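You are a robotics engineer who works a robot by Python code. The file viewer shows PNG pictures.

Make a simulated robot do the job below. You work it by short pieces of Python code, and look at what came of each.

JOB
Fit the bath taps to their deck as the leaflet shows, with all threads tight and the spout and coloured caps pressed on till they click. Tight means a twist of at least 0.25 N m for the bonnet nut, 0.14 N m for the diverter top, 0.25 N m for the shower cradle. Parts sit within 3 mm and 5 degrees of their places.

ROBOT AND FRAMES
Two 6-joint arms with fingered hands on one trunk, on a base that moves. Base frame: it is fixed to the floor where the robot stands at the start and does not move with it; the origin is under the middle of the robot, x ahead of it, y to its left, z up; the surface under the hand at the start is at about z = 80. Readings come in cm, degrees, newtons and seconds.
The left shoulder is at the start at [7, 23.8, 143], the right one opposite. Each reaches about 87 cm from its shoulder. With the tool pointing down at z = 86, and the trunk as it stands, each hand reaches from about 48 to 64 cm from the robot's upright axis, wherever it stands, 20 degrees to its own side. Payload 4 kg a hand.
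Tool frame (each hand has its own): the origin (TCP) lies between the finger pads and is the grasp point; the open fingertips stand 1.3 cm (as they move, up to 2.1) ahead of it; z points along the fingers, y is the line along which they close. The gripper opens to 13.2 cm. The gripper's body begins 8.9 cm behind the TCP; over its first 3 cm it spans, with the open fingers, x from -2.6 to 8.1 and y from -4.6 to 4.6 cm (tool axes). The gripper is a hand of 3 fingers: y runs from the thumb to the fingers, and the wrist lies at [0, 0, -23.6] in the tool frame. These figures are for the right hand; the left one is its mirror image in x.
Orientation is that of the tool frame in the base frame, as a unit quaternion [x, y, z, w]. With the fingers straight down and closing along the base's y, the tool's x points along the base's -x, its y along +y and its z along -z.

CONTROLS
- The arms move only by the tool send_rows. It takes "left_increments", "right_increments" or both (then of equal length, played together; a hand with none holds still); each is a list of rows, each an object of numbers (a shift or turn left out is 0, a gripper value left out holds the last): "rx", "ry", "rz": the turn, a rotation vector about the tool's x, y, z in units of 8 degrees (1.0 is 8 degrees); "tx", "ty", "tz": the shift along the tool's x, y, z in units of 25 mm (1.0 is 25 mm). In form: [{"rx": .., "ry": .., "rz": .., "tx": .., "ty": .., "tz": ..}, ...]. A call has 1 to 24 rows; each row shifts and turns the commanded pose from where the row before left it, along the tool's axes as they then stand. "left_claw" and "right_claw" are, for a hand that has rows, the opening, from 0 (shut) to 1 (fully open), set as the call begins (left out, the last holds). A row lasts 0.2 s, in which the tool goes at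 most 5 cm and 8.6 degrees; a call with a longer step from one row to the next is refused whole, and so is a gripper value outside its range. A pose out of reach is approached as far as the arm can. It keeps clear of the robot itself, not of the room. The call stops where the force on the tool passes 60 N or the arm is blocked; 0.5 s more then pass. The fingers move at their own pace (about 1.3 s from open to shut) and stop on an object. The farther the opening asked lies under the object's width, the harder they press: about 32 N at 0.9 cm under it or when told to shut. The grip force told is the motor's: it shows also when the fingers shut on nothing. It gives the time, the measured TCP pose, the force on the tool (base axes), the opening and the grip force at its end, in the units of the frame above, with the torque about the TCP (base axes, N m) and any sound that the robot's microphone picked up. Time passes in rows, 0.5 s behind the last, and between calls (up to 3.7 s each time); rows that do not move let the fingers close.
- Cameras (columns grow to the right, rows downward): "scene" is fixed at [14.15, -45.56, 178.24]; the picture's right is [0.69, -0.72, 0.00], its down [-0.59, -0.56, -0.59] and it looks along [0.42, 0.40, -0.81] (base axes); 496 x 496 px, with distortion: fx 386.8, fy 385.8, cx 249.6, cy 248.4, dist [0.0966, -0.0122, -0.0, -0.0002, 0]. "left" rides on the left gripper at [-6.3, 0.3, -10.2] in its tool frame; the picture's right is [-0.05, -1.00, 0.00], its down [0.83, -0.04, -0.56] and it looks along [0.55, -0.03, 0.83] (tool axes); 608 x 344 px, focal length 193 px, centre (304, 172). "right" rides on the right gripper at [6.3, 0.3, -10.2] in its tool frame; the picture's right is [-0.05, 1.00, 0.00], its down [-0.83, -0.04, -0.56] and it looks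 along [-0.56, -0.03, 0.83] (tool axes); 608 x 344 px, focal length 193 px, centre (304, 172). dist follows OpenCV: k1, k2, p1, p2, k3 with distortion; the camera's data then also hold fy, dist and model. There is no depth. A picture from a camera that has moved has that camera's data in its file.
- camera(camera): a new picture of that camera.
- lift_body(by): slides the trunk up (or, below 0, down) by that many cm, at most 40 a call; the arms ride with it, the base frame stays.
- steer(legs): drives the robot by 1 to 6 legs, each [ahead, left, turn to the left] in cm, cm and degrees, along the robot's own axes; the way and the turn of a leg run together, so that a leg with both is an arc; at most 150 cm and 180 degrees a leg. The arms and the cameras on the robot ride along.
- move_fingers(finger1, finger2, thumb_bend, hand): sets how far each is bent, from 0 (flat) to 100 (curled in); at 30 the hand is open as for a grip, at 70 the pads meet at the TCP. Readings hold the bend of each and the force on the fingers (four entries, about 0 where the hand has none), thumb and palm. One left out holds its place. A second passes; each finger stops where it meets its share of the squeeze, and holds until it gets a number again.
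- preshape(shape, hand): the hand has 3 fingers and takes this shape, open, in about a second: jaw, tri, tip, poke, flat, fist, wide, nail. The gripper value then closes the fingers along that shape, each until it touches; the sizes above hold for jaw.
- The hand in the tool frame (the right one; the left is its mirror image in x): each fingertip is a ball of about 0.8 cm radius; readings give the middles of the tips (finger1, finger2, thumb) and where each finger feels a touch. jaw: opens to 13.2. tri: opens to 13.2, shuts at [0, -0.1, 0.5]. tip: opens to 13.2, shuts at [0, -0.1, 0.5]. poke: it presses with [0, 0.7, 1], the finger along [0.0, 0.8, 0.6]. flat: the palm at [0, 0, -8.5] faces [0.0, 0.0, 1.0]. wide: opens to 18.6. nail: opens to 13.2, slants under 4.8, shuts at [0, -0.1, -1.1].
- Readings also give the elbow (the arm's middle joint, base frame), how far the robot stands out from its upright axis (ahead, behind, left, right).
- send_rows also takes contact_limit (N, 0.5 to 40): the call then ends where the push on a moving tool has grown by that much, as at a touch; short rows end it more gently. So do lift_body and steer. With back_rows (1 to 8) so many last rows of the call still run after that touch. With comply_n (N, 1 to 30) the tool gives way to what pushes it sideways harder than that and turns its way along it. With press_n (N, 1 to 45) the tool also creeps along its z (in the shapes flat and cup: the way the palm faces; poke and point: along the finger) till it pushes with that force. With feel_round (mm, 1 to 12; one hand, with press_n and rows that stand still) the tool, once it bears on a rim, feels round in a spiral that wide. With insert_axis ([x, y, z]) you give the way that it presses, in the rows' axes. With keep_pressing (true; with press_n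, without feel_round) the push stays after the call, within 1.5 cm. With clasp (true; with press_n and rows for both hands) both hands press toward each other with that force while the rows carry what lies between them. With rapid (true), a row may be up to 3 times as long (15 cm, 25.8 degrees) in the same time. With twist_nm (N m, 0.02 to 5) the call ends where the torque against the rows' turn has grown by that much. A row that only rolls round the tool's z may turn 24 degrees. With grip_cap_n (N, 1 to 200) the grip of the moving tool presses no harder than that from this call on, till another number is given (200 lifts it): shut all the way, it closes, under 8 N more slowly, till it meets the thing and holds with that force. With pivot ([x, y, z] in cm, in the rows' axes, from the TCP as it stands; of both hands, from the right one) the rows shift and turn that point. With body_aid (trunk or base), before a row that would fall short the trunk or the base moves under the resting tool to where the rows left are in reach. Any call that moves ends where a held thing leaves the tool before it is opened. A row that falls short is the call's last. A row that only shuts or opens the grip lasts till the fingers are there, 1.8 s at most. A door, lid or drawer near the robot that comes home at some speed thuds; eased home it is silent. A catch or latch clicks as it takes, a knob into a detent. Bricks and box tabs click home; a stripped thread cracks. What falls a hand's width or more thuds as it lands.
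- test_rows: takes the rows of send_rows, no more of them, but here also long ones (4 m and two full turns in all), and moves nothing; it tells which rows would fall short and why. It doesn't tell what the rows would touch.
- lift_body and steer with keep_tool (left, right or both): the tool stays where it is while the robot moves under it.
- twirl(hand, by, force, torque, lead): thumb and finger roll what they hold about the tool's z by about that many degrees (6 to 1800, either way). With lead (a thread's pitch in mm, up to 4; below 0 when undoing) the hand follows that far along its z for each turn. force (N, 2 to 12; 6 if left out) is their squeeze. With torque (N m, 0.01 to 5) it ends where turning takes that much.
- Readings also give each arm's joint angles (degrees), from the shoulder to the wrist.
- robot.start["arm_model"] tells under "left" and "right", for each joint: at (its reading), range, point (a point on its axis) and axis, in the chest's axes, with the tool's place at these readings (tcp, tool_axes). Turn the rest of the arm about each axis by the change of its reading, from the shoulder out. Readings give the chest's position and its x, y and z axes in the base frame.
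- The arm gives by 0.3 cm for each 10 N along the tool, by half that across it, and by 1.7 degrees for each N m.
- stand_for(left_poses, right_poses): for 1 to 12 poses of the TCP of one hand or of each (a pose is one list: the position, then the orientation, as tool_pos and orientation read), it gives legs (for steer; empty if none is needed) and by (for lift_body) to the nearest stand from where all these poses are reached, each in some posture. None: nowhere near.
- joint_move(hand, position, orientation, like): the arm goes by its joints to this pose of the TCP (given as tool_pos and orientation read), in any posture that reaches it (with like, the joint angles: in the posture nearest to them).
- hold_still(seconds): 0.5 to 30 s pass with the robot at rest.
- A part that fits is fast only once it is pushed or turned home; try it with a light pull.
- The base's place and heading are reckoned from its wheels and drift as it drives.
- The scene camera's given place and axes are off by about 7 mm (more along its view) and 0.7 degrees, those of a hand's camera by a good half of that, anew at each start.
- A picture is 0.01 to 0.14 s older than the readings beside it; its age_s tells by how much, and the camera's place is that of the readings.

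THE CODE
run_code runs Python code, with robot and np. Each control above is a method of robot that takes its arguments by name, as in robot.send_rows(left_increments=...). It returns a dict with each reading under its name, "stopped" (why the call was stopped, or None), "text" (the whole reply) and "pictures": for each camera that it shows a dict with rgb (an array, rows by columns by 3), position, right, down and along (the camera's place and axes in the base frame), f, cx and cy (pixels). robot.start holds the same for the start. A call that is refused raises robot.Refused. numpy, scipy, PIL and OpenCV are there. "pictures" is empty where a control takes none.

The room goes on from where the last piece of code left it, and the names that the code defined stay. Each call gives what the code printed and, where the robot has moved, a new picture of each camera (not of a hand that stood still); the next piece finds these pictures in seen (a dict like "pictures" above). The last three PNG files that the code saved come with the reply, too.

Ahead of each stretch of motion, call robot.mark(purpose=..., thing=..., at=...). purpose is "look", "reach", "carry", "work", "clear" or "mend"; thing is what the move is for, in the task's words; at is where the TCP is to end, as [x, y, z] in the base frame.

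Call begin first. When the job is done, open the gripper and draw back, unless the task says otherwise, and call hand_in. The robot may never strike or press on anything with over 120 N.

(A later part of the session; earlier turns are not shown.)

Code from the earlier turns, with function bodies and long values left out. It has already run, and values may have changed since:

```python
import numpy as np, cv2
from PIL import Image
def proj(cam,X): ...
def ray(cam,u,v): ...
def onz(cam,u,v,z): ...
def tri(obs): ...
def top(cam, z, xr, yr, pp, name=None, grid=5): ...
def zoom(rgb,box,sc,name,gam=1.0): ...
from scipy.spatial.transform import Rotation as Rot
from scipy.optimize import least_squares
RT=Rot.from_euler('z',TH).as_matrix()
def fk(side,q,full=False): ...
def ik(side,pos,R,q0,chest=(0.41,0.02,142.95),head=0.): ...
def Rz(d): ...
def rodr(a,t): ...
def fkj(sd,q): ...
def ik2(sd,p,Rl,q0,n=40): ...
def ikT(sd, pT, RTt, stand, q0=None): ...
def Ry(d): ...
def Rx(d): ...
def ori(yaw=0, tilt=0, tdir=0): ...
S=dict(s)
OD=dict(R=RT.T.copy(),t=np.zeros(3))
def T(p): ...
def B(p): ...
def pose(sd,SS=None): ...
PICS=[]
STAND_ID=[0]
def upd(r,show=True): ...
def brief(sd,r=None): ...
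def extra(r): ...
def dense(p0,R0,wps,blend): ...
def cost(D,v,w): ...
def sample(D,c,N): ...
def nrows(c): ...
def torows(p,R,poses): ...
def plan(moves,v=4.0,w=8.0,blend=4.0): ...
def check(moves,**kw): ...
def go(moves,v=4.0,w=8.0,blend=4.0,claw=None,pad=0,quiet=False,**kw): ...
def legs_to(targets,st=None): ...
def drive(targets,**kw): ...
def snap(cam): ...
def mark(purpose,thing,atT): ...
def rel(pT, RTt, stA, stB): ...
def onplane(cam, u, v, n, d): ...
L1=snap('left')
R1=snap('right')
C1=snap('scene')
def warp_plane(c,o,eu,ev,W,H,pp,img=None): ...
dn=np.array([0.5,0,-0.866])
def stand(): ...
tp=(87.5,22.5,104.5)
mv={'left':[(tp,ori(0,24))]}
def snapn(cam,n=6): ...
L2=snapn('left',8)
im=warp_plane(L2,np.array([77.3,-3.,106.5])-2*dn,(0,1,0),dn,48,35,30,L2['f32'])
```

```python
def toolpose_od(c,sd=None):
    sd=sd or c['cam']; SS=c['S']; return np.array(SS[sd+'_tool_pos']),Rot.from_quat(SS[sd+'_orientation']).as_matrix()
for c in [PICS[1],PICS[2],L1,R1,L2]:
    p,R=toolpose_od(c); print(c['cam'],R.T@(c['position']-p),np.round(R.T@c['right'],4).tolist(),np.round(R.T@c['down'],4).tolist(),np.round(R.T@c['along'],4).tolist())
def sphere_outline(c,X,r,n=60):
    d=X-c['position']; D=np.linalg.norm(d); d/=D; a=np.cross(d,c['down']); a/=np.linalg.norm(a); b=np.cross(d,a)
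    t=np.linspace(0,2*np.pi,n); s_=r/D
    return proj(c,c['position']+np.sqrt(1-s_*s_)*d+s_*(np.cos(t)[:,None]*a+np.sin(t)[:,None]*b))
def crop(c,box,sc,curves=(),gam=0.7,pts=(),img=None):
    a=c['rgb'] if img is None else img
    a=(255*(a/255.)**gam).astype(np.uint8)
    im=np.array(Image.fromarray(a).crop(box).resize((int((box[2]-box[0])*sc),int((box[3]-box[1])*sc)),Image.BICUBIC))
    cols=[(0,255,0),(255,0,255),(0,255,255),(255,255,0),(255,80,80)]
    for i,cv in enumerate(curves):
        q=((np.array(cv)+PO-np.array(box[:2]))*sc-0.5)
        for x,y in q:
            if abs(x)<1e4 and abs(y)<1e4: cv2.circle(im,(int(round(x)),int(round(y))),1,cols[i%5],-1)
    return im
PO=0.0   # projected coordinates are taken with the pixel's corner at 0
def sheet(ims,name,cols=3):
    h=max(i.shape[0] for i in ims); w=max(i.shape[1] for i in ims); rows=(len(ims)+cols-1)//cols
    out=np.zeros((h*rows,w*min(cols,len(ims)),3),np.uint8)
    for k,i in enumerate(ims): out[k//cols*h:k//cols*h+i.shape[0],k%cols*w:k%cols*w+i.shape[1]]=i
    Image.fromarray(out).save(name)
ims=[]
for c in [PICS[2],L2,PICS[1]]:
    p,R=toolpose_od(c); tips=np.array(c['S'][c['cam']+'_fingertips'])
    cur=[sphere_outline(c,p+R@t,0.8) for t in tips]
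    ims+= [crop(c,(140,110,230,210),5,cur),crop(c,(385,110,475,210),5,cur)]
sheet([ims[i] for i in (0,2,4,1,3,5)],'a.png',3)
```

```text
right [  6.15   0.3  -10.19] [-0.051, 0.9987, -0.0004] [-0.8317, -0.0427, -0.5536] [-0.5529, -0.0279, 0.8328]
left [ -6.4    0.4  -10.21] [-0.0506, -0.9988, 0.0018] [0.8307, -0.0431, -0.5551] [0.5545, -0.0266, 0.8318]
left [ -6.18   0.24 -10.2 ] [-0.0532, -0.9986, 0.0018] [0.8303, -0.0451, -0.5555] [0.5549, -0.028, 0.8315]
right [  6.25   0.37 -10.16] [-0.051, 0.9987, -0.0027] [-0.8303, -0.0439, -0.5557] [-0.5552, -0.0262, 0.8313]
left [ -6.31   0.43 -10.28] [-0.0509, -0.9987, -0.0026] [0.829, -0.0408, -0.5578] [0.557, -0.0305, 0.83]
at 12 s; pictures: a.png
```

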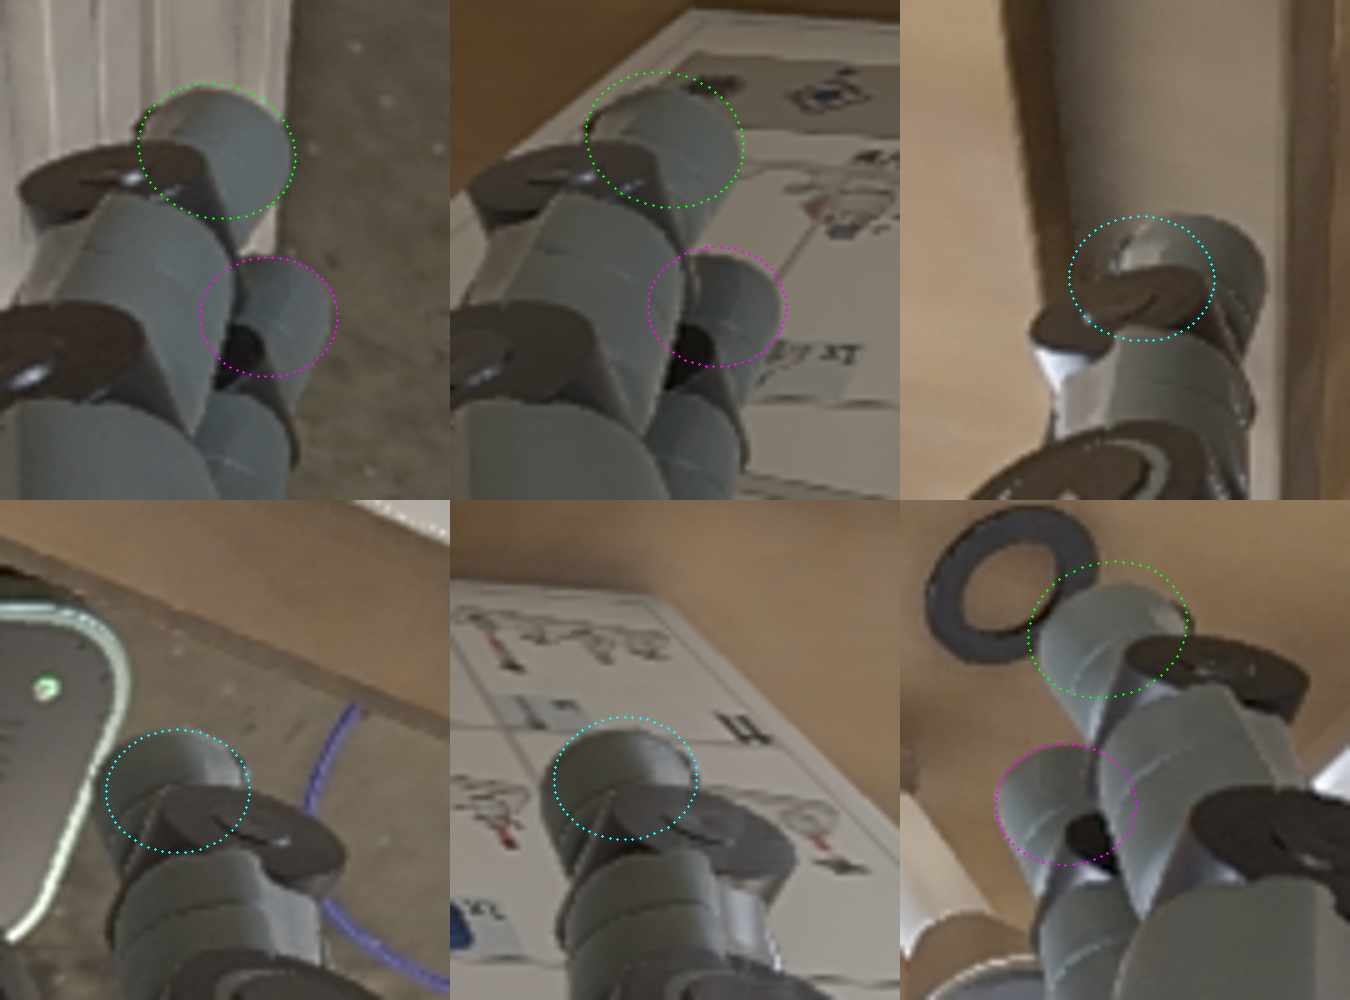

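```python
def check(moves,test=True,**kw):
    rows,PS=plan(moves,**kw)
    for sd in moves:
        q=np.array(S[sd+'_joint angles']); worst=0; qs=[]; el=[]
        st=stand(); Rc=Rz(st[2]); ch=T(S['chest position'])
        for p,R in PS[sd]:
            q,e=ik2(sd,Rc.T@(p-ch),Rc.T@R,q); worst=max(worst,e); qs.append(q.copy()); el.append(Rc@fkj(sd,q)[3][2]+ch)
        qs=np.array(qs); print(sd,len(rows[sd]),'rows, worst ik',round(worst,2),'q end',q.round(0),'min',qs.min(0).round(0),'max',qs.max(0).round(0),'elbow end',el[-1])
    if test and len(list(rows.values())[0])<=24:
        r=robot.test_rows(**{sd+'_increments':rows[sd] for sd in rows}); print(r['text'].split('\n')[0][:400])
mv={'left':[((84,48,106),ori(12,16)),((70,68,100),ori(38,8)),((55,79.5,90),ori(55,0))]}
check(mv,blend=8)
st=stand()
for p,y in [((55,79.5,81.5),55),((55,79.5,90),55),((48,47.5,92),55),((48,47.5,92),0),((48,47.5,97),20),((48,47.5,84),20)]:
    print(p,y,ikT('left',p,ori(y),st,S['left_joint angles']))
```

```text
left 20 rows, worst ik 0.01 q end [-40.  75.   0.  67.  94. -48. 139.] min [-40.   4.   0.  42.  -6. -89. 111.] max [ 53.  78.   0.  76.  94. -48. 143.] elbow end [ 31.78  74.01 134.49]
every row is in reach
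(55, 79.5, 81.5) 55 (array([-13.24,  53.42,   0.  ,  46.88,  71.04, -55.77, 127.3 ]), np.float64(0.016321512971152776))
(55, 79.5, 90) 55 (array([-42.08,  75.9 ,   0.  ,  68.91,  95.65, -46.44, 140.12]), np.float64(0.016874286451515206))
(48, 47.5, 92) 55 (array([ -26.13,   40.74,    0.  ,  118.76,   35.96,  -86.75, -172.  ]), np.float64(0.2747510940050401))
(48, 47.5, 92) 0 (array([-26.12,  40.72,   0.  , 118.76,  35.95, -86.77, 132.2 ]), np.float64(0.0009934492558323108))
(48, 47.5, 97) 20 (array([-27.86,  53.61,   0.  , 126.27,  45.55, -86.31, 162.39]), np.float64(0.0002959285636522098))
(48, 47.5, 84) 20 (array([-22.87,  27.98,   0.  , 104.38,  26.04, -80.07, 140.68]), np.float64(2.366295400405809e-05))
at 12 s; pictures: scene
```

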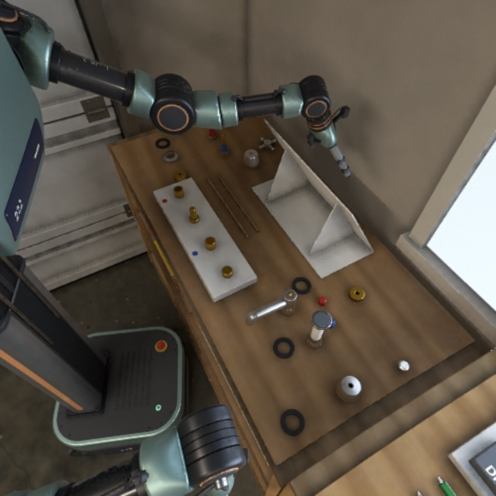

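```python
mark('reach','washer (left one)',(55,79.5,81.5))
r=upd(robot.preshape(shape='nail',hand='left')); extra(r); print(S['left_fingertips'],S['left_bend'])
go(mv,blend=8,claw=0.56)
print(S['left_fingertips'],S['left_bend'],S['chest position'])
L3=snapn('left',6); C2=snapn('scene',6)
zoom(L3['rgb'],(0,0,608,344),2.6,'b.png',0.7)
```

```text
> stops so far: 1
[[-1.18, 7.38, 0.48], [1.23, 7.41, 0.49], [0.0, -7.5, 0.42]] [30.0, 30.0, 30.0]
t=18.2 left T [55.23 79.56 89.87] yaw 54.8 tilt 0.3 F [ 0.58 -0.87  0.8 ] M [ 0.   -0.01 -0.03] w 7.37 g 0.1 q [-38.1, 73.9, 0.0, 66.8, 93.4, -49.4, 138.6] stop: None
  > left joints allow a turn about the tool's z of: [310.0, -30.0]
  > stops so far: 1
[[-1.23, 4.47, 0.52], [1.13, 4.55, 0.47], [-0.03, -4.54, 0.42]] [48.0, 48.0, 48.0] [13.58, 22.85, 142.95]
at 18 s; pictures: scene, left, b.png
```

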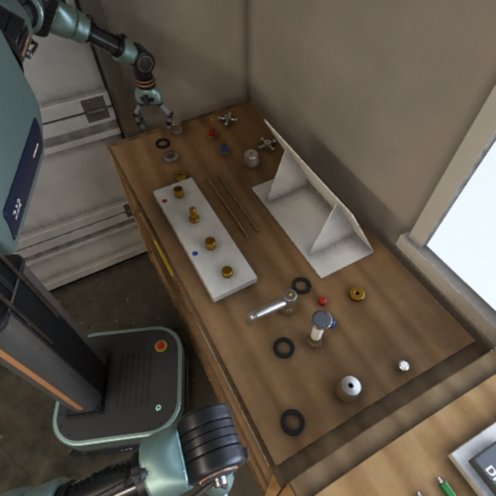

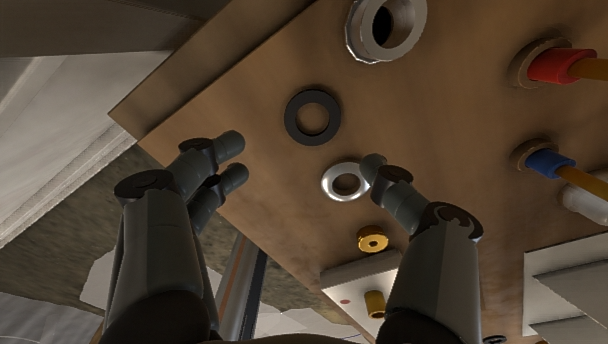

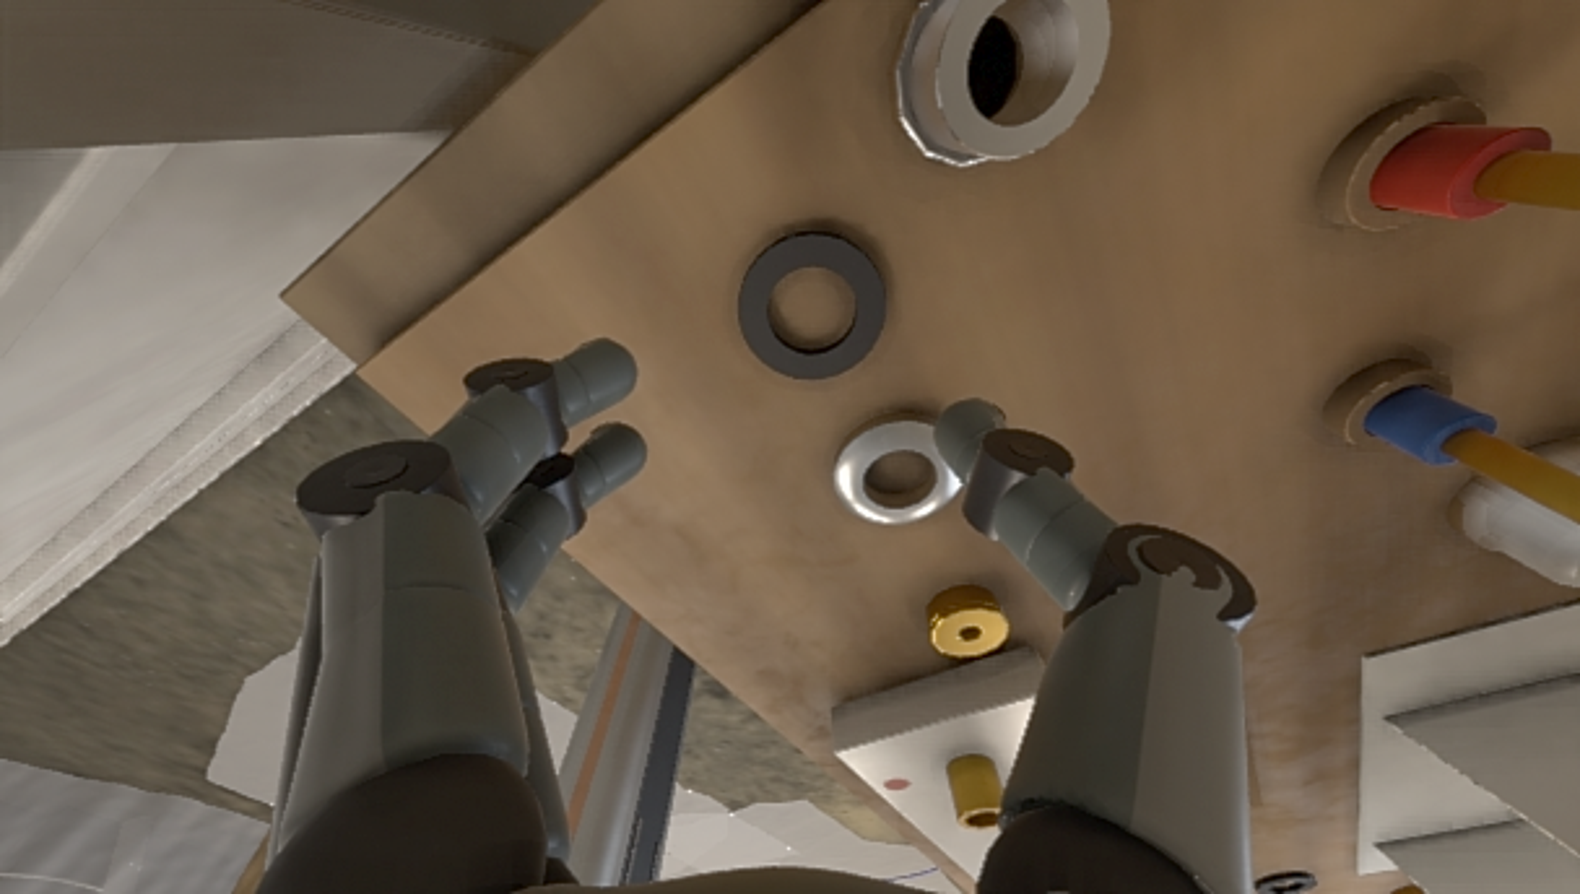

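```python
from scipy.ndimage import map_coordinates, gaussian_filter1d
L0=PICS[2]; R0=PICS[1]
def imgf(c): return c.get('f32',c['rgb'].astype(np.float32))
def samp(c,uv):
    im=imgf(c); return np.stack([map_coordinates(im[...,k],[uv[...,1]-.5,uv[...,0]-.5],order=1,mode='nearest') for k in range(3)],-1)
def circ(x,y,z,r,n=72,a0=0,a1=360):
    t=np.radians(np.linspace(a0,a1,n,endpoint=False)); return np.stack([x+r*np.cos(t),y+r*np.sin(t),np.full(n,z)],1)
def fitcirc(c,pj,x,y,z,r,win=0.35,sign=0,arcs=None,fixr=False,it=3,chan=None):
    # pj: function 3D(table) -> pixels. sign +1: brighter outside, -1: darker outside, 0: any colour edge
    t=np.radians(np.arange(0,360,4.))
    if arcs is not None:
        m=np.zeros(len(t),bool)
        for a,b in arcs: m|=((np.degrees(t)-a)%360)<=((b-a)%360 if b-a<360 else 360)
        t=t[m]
    for k in range(it):
        ds=np.linspace(-win,win,41); rr=r+ds
        X=np.stack([x+np.outer(np.cos(t),rr),y+np.outer(np.sin(t),rr),np.full((len(t),41),z)],-1)
        I=samp(c,pj(X.reshape(-1,3)).reshape(len(t),41,2))
        pix=np.linalg.norm(np.diff(pj(X[0]),axis=0),axis=1).mean()
        G=gaussian_filter1d(I,max(0.6/pix,1),axis=1,order=1,mode='nearest')
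        if chan is not None: g=G@np.array(chan,float)*(sign or 1)
        else: g=np.linalg.norm(G,axis=2) if sign==0 else sign*G.sum(2)
        j=np.clip(g.argmax(1),1,39); a_,b_,c_=[g[np.arange(len(t)),j+o] for o in(-1,0,1)]
        off=np.clip(0.5*(a_-c_)/np.minimum(a_-2*b_+c_,-1e-9),-1,1); re=r+ds[j]+off*(ds[1]-ds[0])
        E=np.stack([x+re*np.cos(t),y+re*np.sin(t)],1); wt=np.sqrt(np.clip(b_/np.median(b_),0,1))
        f=lambda p:(np.hypot(E[:,0]-p[0],E[:,1]-p[1])-(r if fixr else p[2]))*wt
        o=least_squares(f,[x,y,r],loss='cauchy',f_scale=0.03); x,y=o.x[:2]
        if not fixr: r=o.x[2]
        if k==0 and it>2: win=max(win*0.6,0.15)
    return np.array([x,y,z]),r,float(np.median(np.abs(o.fun)))
def raw(c): return lambda X: proj(c,B(X))
ims=[]; OBS=[]
def obs_circle(c,name,u,v,z,r,**kw):
    X0=T(onz(c,u,v,z)); X,rr,e=fitcirc(c,raw(c),X0[0],X0[1],z,r,**kw); uv=raw(c)(X)[0]
    OBS.append((c['id'],name,uv[0],uv[1],0.3)); cv=raw(c)(circ(*X,rr,40))
    h=max(np.abs(cv-uv).max()*1.6,8); bx=[int(uv[0]-h),int(uv[1]-h)]; n=int(2*h)+1
    im=crop(c,(bx[0],bx[1],bx[0]+n,bx[1]+n),220/n,[cv]); cv2.putText(im,'%d %s'%(c['id'],name),(3,14),0,0.5,(255,255,255),1); ims.append(im)
    print(c['id'],c['cam'],name,X,'r %.2f e %.3f'%(rr,e),uv); return X,rr
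obs_circle(L3,'wD',312.5,117.5,80.3,2.8,sign=1)
obs_circle(C2,'wD',162.8,143.3,80.3,2.8,sign=1,win=.6)
obs_circle(C2,'wA',292.5,422.3,80.3,2.8,sign=1,win=.6)
obs_circle(C2,'wB',283.8,347.8,80.3,2.8,sign=1,win=.6)
obs_circle(R0,'wA',334.5,47,80.3,2.8,sign=1)
obs_circle(R0,'wB',407.3,127,80.3,2.8,sign=1)
obs_circle(R1,'wA',360,174.6,80.3,2.8,sign=1,win=.6)
for c,u,v in [(C2,164.7,200.8),(L0,316,27),(L1,227,266.5),(L3,345,301.8)]: obs_circle(c,'reddot',u,v,83,0.8,sign=1,chan=(0,1,1),win=.5)
for c,u,v in [(C2,195,253.5),(L0,472,101),(L1,314.6,290.4)]: obs_circle(c,'bluedot',u,v,83,0.8,sign=1,chan=(1,.5,0),win=.5)
for c,u,v in [(C2,350.8,385.4),(R0,303,156.4),(R1,382.7,237.7)]: obs_circle(c,'shR',u,v,84.6,0.5,sign=1,win=.4)
for c,u,v in [(C2,251.2,153.5),(L1,238.8,125.4)]: obs_circle(c,'shL',u,v,84.6,0.5,sign=1,win=.4)
for c,u,v in [(C2,357.3,293),(R0,363,234)]: obs_circle(c,'nutR',u,v,81.5,0.5,sign=1,win=.4)
for c,u,v in [(C2,180,174.2),(L3,373,243.5)]: obs_circle(c,'nutL',u,v,81.5,0.5,sign=1,win=.4)
sheet(ims,'a.png',6)
```

```text
7 left wD [55.82 78.93 80.3 ] r 3.02 e 0.014 [312.62 119.85]
8 scene wD [56.83 82.03 80.3 ] r 2.96 e 0.036 [162.9  143.42]
8 scene wA [ 45.84 -26.04  80.3 ] r 2.86 e 0.011 [292.46 422.23]
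8 scene wB [ 53.63 -10.08  80.3 ] r 2.87 e 0.028 [283.82 347.85]
1 right wA [ 45.06 -26.38  80.3 ] r 2.88 e 0.014 [334.41  48.69]
1 right wB [ 52.99 -10.18  80.3 ] r 2.94 e 0.035 [406.92 127.66]
4 right wA [ 45.55 -27.11  80.3 ] r 3.00 e 0.041 [360.2 175.5]
8 scene reddot [45.53 51.43 83.  ] r 0.78 e 0.015 [164.65 200.84]
2 left reddot [44.16 49.31 83.  ] r 0.92 e 0.006 [315.68  27.33]
3 left reddot [42.63 49.18 83.  ] r 0.84 e 0.021 [227.2  266.73]
7 left reddot [43.06 45.43 83.  ] r 0.95 e 0.020 [345.05 301.91]
8 scene bluedot [45.36 27.04 83.  ] r 0.82 e 0.011 [195.06 253.48]
2 left bluedot [43.95 24.05 83.  ] r 0.92 e 0.013 [471.59 101.26]
3 left bluedot [41.96 24.2  83.  ] r 0.85 e 0.015 [314.93 290.8 ]
8 scene shR [ 61.34 -26.6   84.6 ] r 0.53 e 0.008 [351.   385.54]
1 right shR [ 60.82 -26.98  84.6 ] r 0.62 e 0.013 [303.13 156.86]
4 right shR [ 61.36 -27.84  84.6 ] r 0.59 e 0.014 [382.97 238.2 ]
8 scene shL [81.24 56.4  84.6 ] r 0.55 e 0.011 [251.24 153.34]
3 left shL [79.63 54.03 84.6 ] r 0.55 e 0.021 [239.07 125.73]
8 scene nutR [80.03 -6.9  81.5 ] r 0.49 e 0.011 [357.4  293.25]
1 right nutR [80.12 -6.7  81.5 ] r 0.60 e 0.020 [363.37 234.41]
8 scene nutL [55.4  62.27 81.5 ] r 0.51 e 0.008 [179.79 174.1 ]
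7 left nutL [53.94 57.61 81.5 ] r 0.66 e 0.023 [373.39 243.71]
at 18 s; pictures: a.png
```

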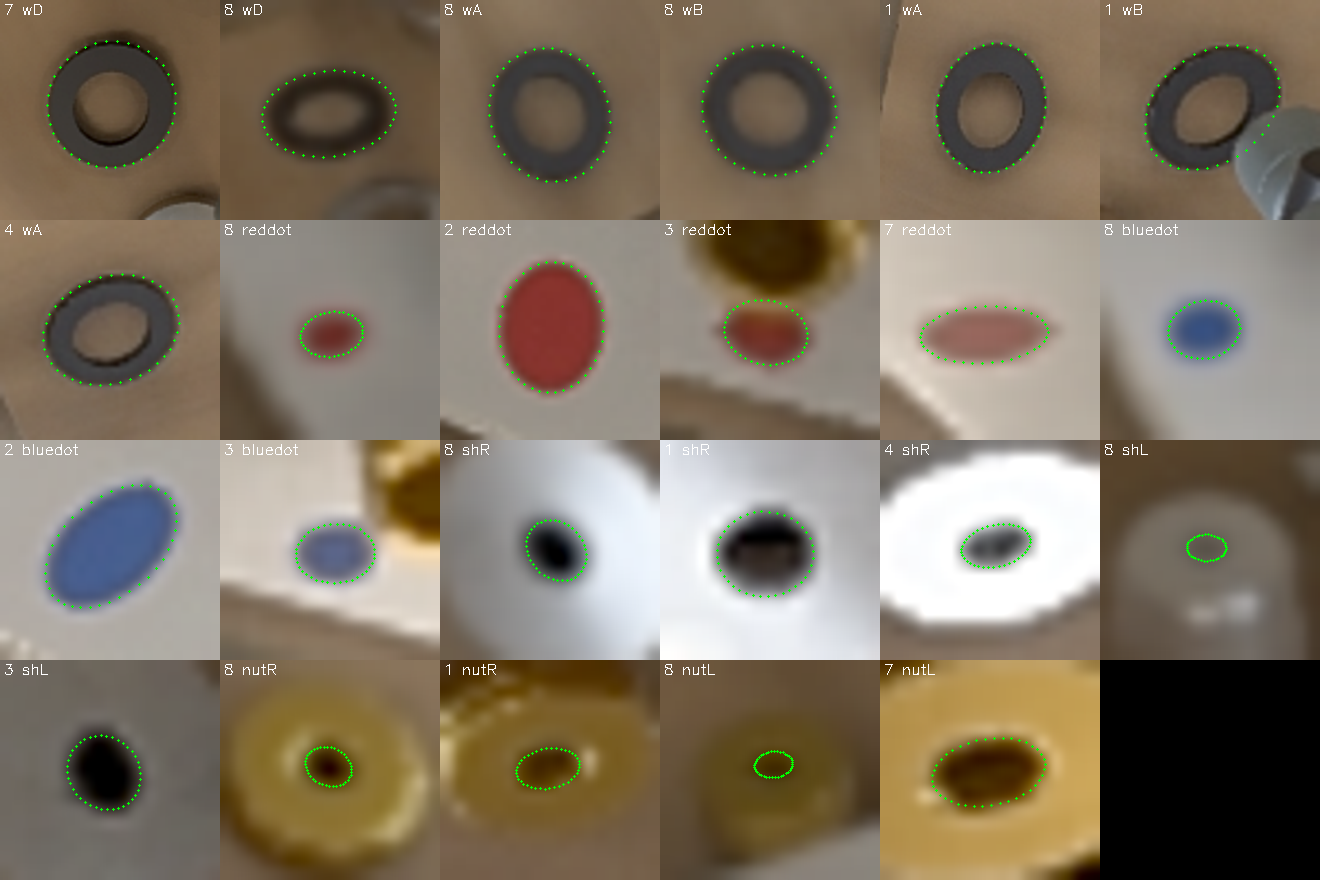

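```python
def gcrop(c,box,sc,curves=(),gam=0.7,step=10):
    im=crop(c,box,sc,curves,gam)
    for u in range((box[0]//step+1)*step,box[2],step):
        x=int((u-box[0])*sc); cv2.line(im,(x,0),(x,6),(255,255,0),1); cv2.putText(im,str(u),(x-12,18),0,0.38,(255,255,0),1)
    for v in range((box[1]//step+1)*step,box[3],step):
        y=int((v-box[1])*sc); cv2.line(im,(0,y),(6,y),(255,255,0),1); cv2.putText(im,str(v),(8,y+4),0,0.38,(255,255,0),1)
    return im
Image.fromarray(gcrop(C2,(145,170,270,310),8)).save('a.png')
Image.fromarray(gcrop(L1,(195,205,395,315),8)).save('b.png')
Image.fromarray(gcrop(C2,(100,95,290,200),8)).save('c.png')
```

```text
at 18 s; pictures: a.png, b.png, c.png
```

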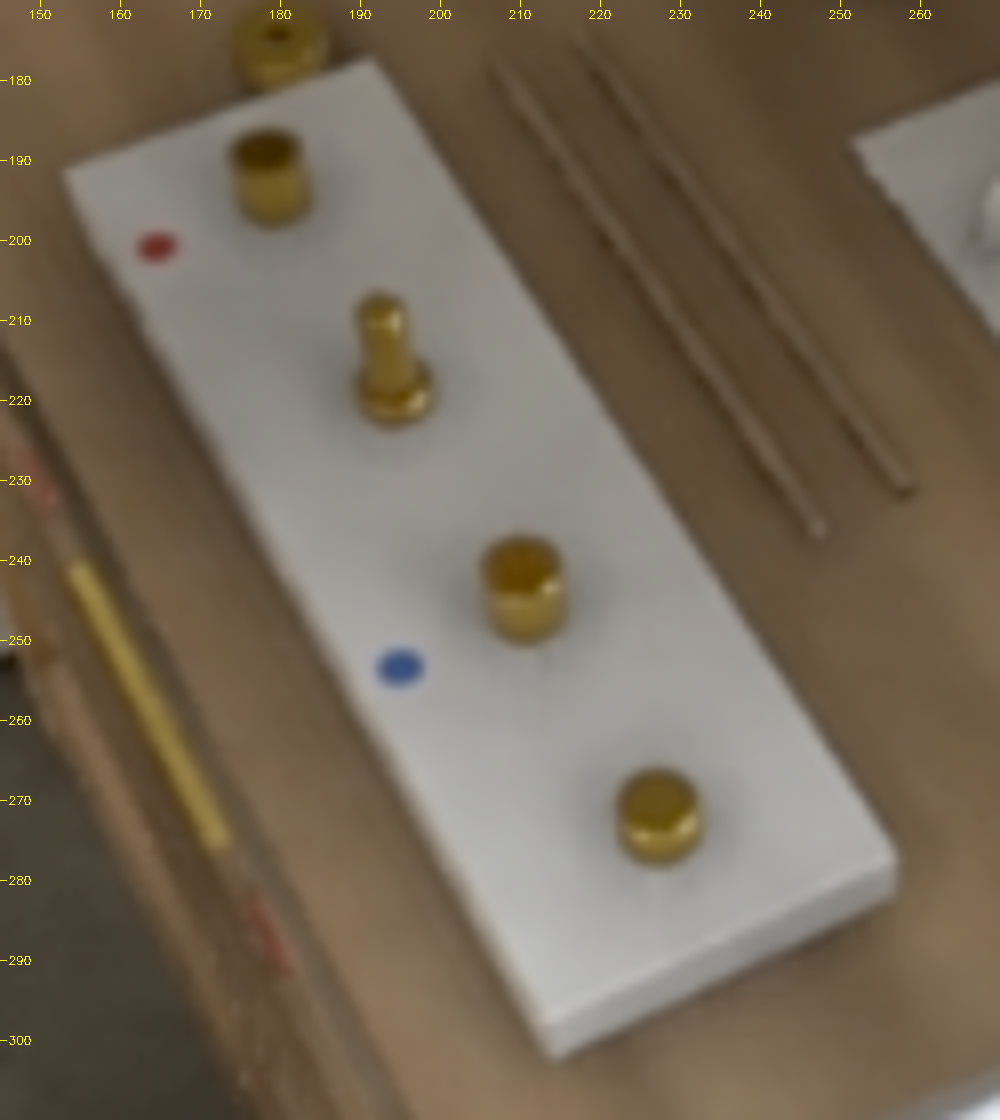

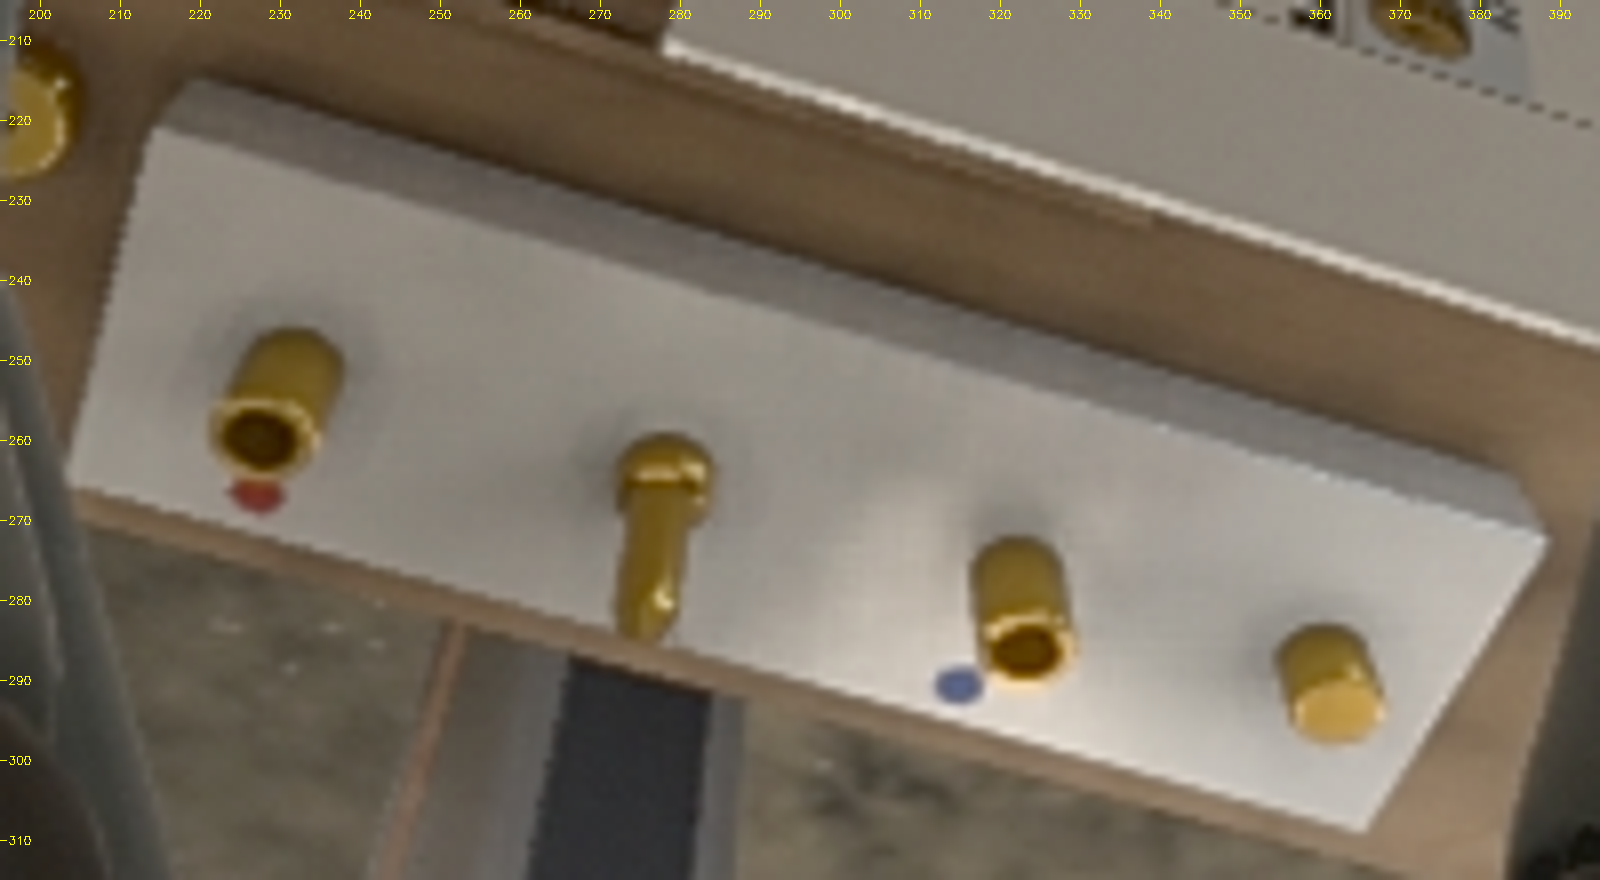

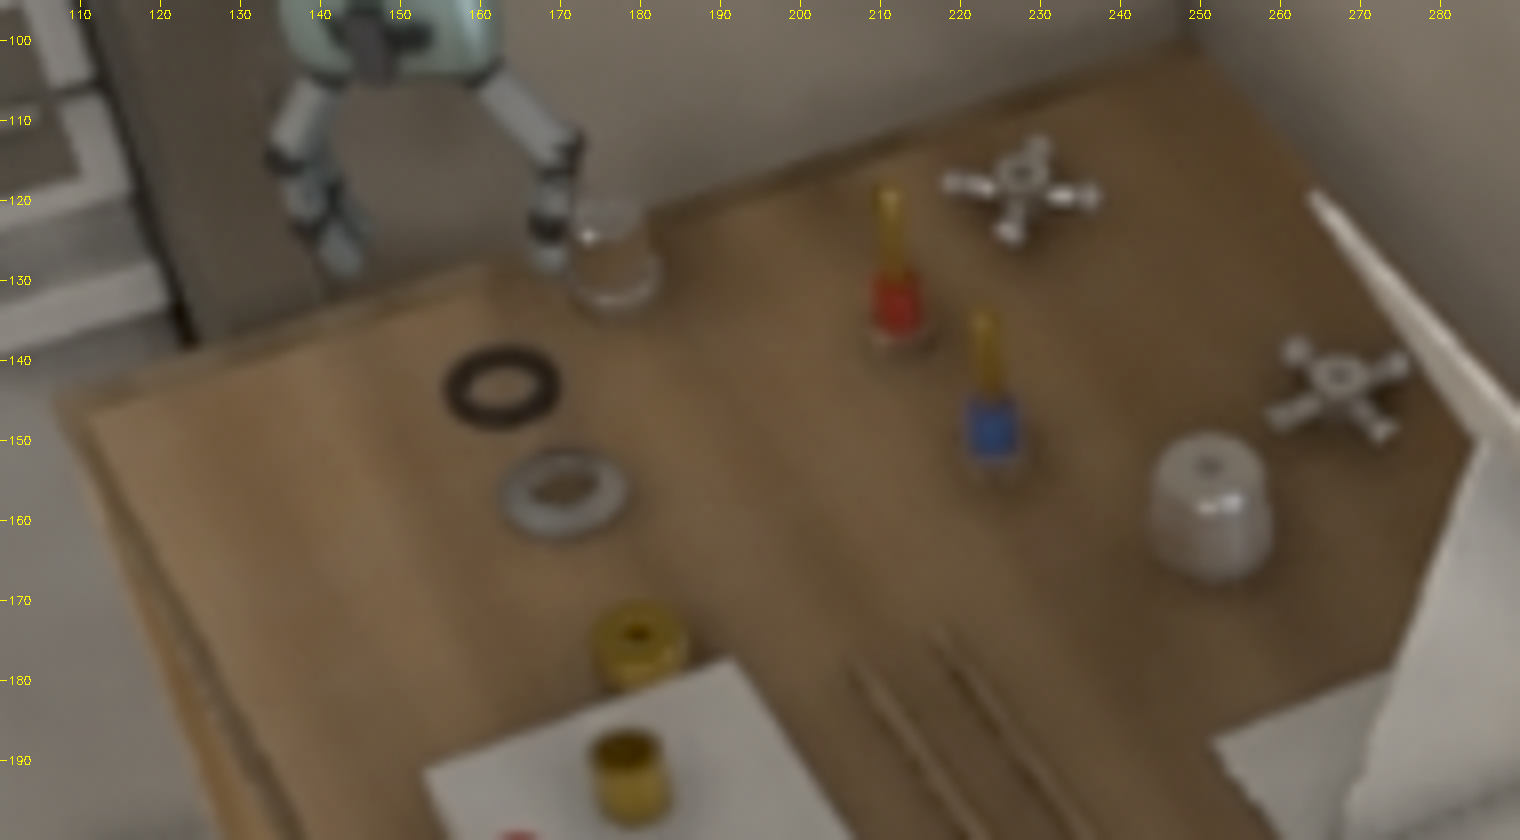

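```python
def add(c,sc_,**kw):
    for n,(u,v) in kw.items(): OBS.append((c['id'],n,u/sc_,v/sc_,0.6))
add(C2,1,dNL=(152.75,191.5),dFL=(191.75,177.1),dFR=(257.1,276.9),dNR=(213.4,298.1),dFRb=(257.1,282.1),dNRb=(214,302.75),hot=(178.25,189),spig=(192.5,208.5),cold=(210.25,240.9),stud=(227.4,270.25),
    h1=(227.5,116.5),h2=(267.25,141.9),sNL=(251.25,187.5),pTL=(263.75,119.4),tNL=(111.25,146.9),redtip=(211,118.75),pBR=(373.3,251.5),tNR=(277,464),sNR=(322,277.8))
add(L1,1,dFL=(214.1,220.6),dFLb=(218.75,214.75),dFR=(388.75,272.5),dFRb=(384,264.4),dNR=(365.75,309.1),dNL=(203.25,265.5),hot=(228,259.75),cold=(323.4,286.4),stud=(362.1,294),spig=(275.5,283.1),pTL=(277.5,211.5))
add(L1,2.6,h1=(290,150),h2=(599,171),redtip=(287,319),tNL=(213,612),sNL=(745,436),pBL=(826,211),pBR=(1283,394))
add(L0,2.5,dNL=(660,57),dNR=(1345,367),spig=(1148,34),cold=(1317,156),stud=(1447,238))
add(L3,2.6,dNL=(835,752),dNLb=(832,708),dFLb=(1033,647),tNL=(357,372),sNL=(1362,657),hot=(981,818))
add(L2,1,h2=(84,124.3),pBL=(188.7,112),pBR=(425.3,129))
add(R0,1,dNRb=(559,99),dNR=(578.3,102.3),dFRb=(491.7,170.3),dFR=(504,179.3),stud=(575,156.7),sNL=(547,248.7),pBR=(372.3,265),shL=(572.7,282))
add(R1,2.6,dFRb=(1487,388),dFR=(1535,406),dNRb=(1546,193),tNR=(832,398),sNR=(1327,573),pBR=(1313,682))
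ZG={}
for n in 'dNL dFL dFR dNR reddot bluedot'.split(): ZG[n]=('deck',0)
for n in 'dNLb dFLb dFRb dNRb tNL tNR'.split(): ZG[n]=('table',0)
for n in 'wA wB wC wD'.split(): ZG[n]=('table',0.25)
for n in 'sNL sNR pBL pBR'.split(): ZG[n]=('table',0.2)
ZG['hot']=ZG['cold']=('body',0); ZG['h1']=ZG['h2']=('h',0); ZG['shL']=ZG['shR']=('sh',0); ZG['nutL']=ZG['nutR']=('nut',0)
CAL=dict(left=np.zeros(6),right=np.zeros(6),scene=np.zeros(6)); SO={0:np.zeros(3)}; SPIV={0:np.zeros(3)}; LM={}; ZV={}
def T0(p): return np.array(p,float)@RT
def camT(c,cal=None,so=None):
    # calibrated camera in the true table frame
    cal=CAL[c['cam']] if cal is None else cal
    Rc=RT.T@np.stack([c['right'],c['down'],c['along']],1); p=T0(c['position'])
    p=p+Rc@cal[:3]; Rc=Rc@cv2.Rodrigues(np.radians(cal[3:6]))[0]
    if c['cam']!='scene':
        so=SO[c['stand']] if so is None else so; pv=SPIV[c['stand']]; Rs=rodr([0,0,1],np.radians(so[2]))
        p=Rs@(p-pv)+pv+np.array([so[0],so[1],0]); Rc=Rs@Rc
    d=dict(position=p,right=Rc[:,0],down=Rc[:,1],along=Rc[:,2],f=c['f'],cx=c['cx'],cy=c['cy'],rgb=c['rgb'])
    for k in ('fy','dist'):
        if k in c: d[k]=c[k]
    return d
SO[1]=np.zeros(3); SPIV[1]=np.array([6.25,26,0])
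PRI=[]
def ba(verbose=True,thr=1.5):
    names=sorted(set(o[1] for o in OBS)); used=set(PICS[o[0]]['stand'] for o in OBS if PICS[o[0]]['cam']!='scene')
    sids=sorted(k for k in SO if k!=0 and k in used)
    for n in names:
        if n not in LM:
            ob=[(camT(PICS[o[0]]),o[2],o[3]) for o in OBS if o[1]==n]
            LM[n]=tri(ob)[0] if len(ob)>1 else onz(ob[0][0],ob[0][1],ob[0][2],82)
        g=ZG.get(n,(n,0))
        if g[0] not in ZV: ZV[g[0]]=LM[n][2]-g[1]
    gs=sorted(set(ZG.get(n,(n,0))[0] for n in names))
    x0=np.r_[CAL['left'],CAL['right'],CAL['scene'],np.ravel([SO[k] for k in sids]),np.ravel([LM[n][:2] for n in names]),[ZV[g] for g in gs]]
    byp={}
    for i,o in enumerate(OBS): byp.setdefault(o[0],[]).append(i)
    ni={n:i for i,n in enumerate(names)}; gi=np.array([gs.index(ZG.get(n,(n,0))[0]) for n in names]); zo=np.array([ZG.get(n,(n,0))[1] for n in names])
    oi=np.array([ni[o[1]] for o in OBS]); UV=np.array([o[2:4] for o in OBS]); SG=np.array([o[4] for o in OBS])
    def un(x):
        cal=dict(left=x[:6],right=x[6:12],scene=x[12:18]); k=18
        so={s_:x[k+3*i:k+3*i+3] for i,s_ in enumerate(sids)}; so[0]=np.zeros(3); k+=3*len(sids)
        xy=x[k:k+2*len(names)].reshape(-1,2); zv=x[k+2*len(names):]
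        return cal,so,np.c_[xy,zv[gi]+zo],zv
    def res(x,rawr=False):
        cal,so,X,zv=un(x); r=np.zeros((len(OBS),2))
        for pid,ii in byp.items():
            c=PICS[pid]; r[ii]=proj(camT(c,cal[c['cam']],so.get(c['stand'])),X[oi[ii]])-UV[ii]
        if rawr: return r
        e=r/SG[:,None]; n_=np.linalg.norm(e,axis=1,keepdims=True)+1e-9; e=e*np.sqrt(4*np.log1p(n_**2/4))/n_
        pr=[cal['left']/[.3,.3,.3,.35,.35,.35],cal['right']/[.3,.3,.3,.35,.35,.35],cal['scene']/[.6,.6,1.0,.6,.6,.6],(zv-x0[-len(gs):])/5]+[(so[k]-SO[k])/5 for k in sids]
        ex=[np.atleast_1d(f(cal,so,{n:X[ni[n]] for n in names},dict(zip(gs,zv)))) for f in PRI]
        return np.concatenate([e.ravel()]+pr+ex)
    o=least_squares(res,x0,method='lm',max_nfev=20000)
    cal,so,X,zv=un(o.x); CAL.update(cal); SO.update(so)
    for n in names: LM[n]=X[ni[n]]
    ZV.update(zip(gs,zv)); r=res(o.x,True); sd=np.sqrt(np.diag(np.linalg.inv(o.jac.T@o.jac)))
    if verbose:
        print('rms px',np.sqrt((r**2).mean()).round(2))
        for i,k in enumerate(['left','right','scene']): print(k,CAL[k],'+-',sd[6*i:6*i+6])
        for i,k in enumerate(sids[-3:]): print('stand',k,SO[k])
        print({g:(round(float(ZV[g]),2),round(float(e),2)) for g,e in zip(gs,sd[-len(gs):])})
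        for ob,rr in zip(OBS,r):
            if np.linalg.norm(rr)>thr: print('  out',ob[0],ob[1],rr)
ba()
for n in LM: print(n,LM[n])
```

```text
rms px 0.53
left [ 0.12 -0.06  0.16  0.51 -0.32 -0.16] +- [0.13 0.17 0.16 0.1  0.09 0.13]
right [-0.43 -0.26 -0.16  0.01  0.19 -0.11] +- [0.2  0.17 0.21 0.15 0.13 0.14]
scene [-0.39  0.41 -0.73 -0.26 -0.04 -0.06] +- [0.32 0.35 0.29 0.16 0.15 0.14]
stand 1 [-0.05 -0.15  0.63]
{'body': (86.94, 0.22), 'deck': (84.03, 0.22), 'h': (83.21, 0.28), 'nut': (82.56, 0.22), 'pTL': (107.42, 0.25), 'redtip': (89.43, 0.37), 'sh': (85.4, 0.24), 'spig': (89.61, 0.23), 'stud': (85.96, 0.22), 'table': (81.09, 0.22)}
  out 3 pBR [-1.68 -0.01]
  out 2 dNR [ 1.65 -0.05]
  out 7 sNL [3.21 1.87]
  out 1 dNR [1.89 0.87]
  out 4 dNRb [-0.15 -1.63]
  out 4 tNR [0.73 1.47]
bluedot [44.04 25.42 84.03]
cold [49.39 25.36 86.94]
dFL [56.47 55.32 84.03]
dFLb [56.33 55.2  81.09]
dFR [56.23  9.59 84.03]
dFRb [56.22  9.69 81.09]
dNL [42.58 55.35 84.03]
dNLb [42.67 55.33 81.09]
dNR [42.29  9.45 84.03]
dNRb [42.36  9.62 81.09]
h1 [83.26 80.04 83.21]
h2 [89.36 59.39 83.21]
hot [49.31 49.46 86.94]
nutL [53.95 60.29 82.56]
nutR [78.59 -7.93 82.56]
pBL [92.68 43.26 81.29]
pBR [92.51  1.5  81.29]
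pTL [ 77.43  43.35 107.42]
reddot [44.25 49.47 84.03]
redtip [73.58 74.19 89.43]
sNL [73.39 43.4  81.29]
sNR [73.37  1.34 81.29]
shL [79.72 54.65 85.4 ]
shR [ 60.19 -27.47  85.4 ]
spig [49.36 37.42 89.61]
stud [49.25 14.52 85.96]
tNL [38.19 87.31 81.09]
tNR [ 37.16 -32.17  81.09]
wA [ 44.83 -26.96  81.34]
wB [ 52.47 -11.22  81.34]
wD [55.43 79.82 81.34]
at 18 s; pictures: none, as the robot has not moved
```

```python
def setOD():
    k=STAND_ID[0]; so=SO[k]; pv=SPIV[k]; Rs=rodr([0,0,1],np.radians(so[2]))
    OD['R']=Rs@RT.T; OD['t']=pv-Rs@pv+np.array([so[0],so[1],0])
setOD()
def pj(c):
    ct=camT(c); return lambda X: proj(ct,X)
def view(c,X,half,circles=(),size=600,gam=0.7,extra=()):
    f=pj(c); uv=f(X)[0]; b=[int(uv[0]-half),int(uv[1]-half)]; n=2*half
    return crop(c,(b[0],b[1],b[0]+n,b[1]+n),size/n,[f(circ(*k,n=60)) for k in circles]+list(extra),gam)
w=LM['wD']; zt=ZV['table']
Xo,ro,e=fitcirc(L3,pj(L3),w[0],w[1],zt+0.3,2.85,sign=1,arcs=[(150,330)]); print(Xo,ro,e)
Xi,ri,e=fitcirc(L3,pj(L3),w[0],w[1],zt+0.3,1.7,sign=-1,arcs=[(-30,140)],win=.25); print(Xi,ri,e)
ims=[view(L3,w,40,[],gam=0.5),view(L3,w,40,[(w[0],w[1],zt+.3,2.8),(w[0],w[1],zt+.3,1.7),(w[0],w[1],zt,2.8),(w[0],w[1],zt,1.7)],gam=0.5)]
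zd=ZV['deck']
for n,rs in [('cold',(1.4,1.0)),('spig',(1.4,.85)),('stud',(1.4,1.4))]:
    X=LM[n]; ims.append(view(L0,X-[0,0,1.5],45,[(X[0],X[1],zd,rs[0]),(X[0],X[1],X[2],rs[0] if n!='spig' else rs[1]),(X[0],X[1],X[2],rs[1])]))
def toolT(c):
    k=c['stand']; so=SO[k]; pv=SPIV[k]; Rs=rodr([0,0,1],np.radians(so[2])); p,R=toolpose_od(c)
    return Rs@(T0(p)-pv)+pv+[so[0],so[1],0],Rs@RT.T@R
def tipcurves(c):
    p,R=toolT(c); return [sphere_outline(camT(c),p+R@t,0.8) for t in np.array(c['S'][c['cam']+'_fingertips'])]
ims.append(crop(L3,(190,110,410,210),600/220,tipcurves(L3)))
sheet(ims,'a.png',3)
```

```text
[55.39 79.81 81.39] 2.77706746052757 0.008464242004214917
[55.43 79.84 81.39] 1.6115282649865144 0.015991566949209002
at 18 s; pictures: a.png
```

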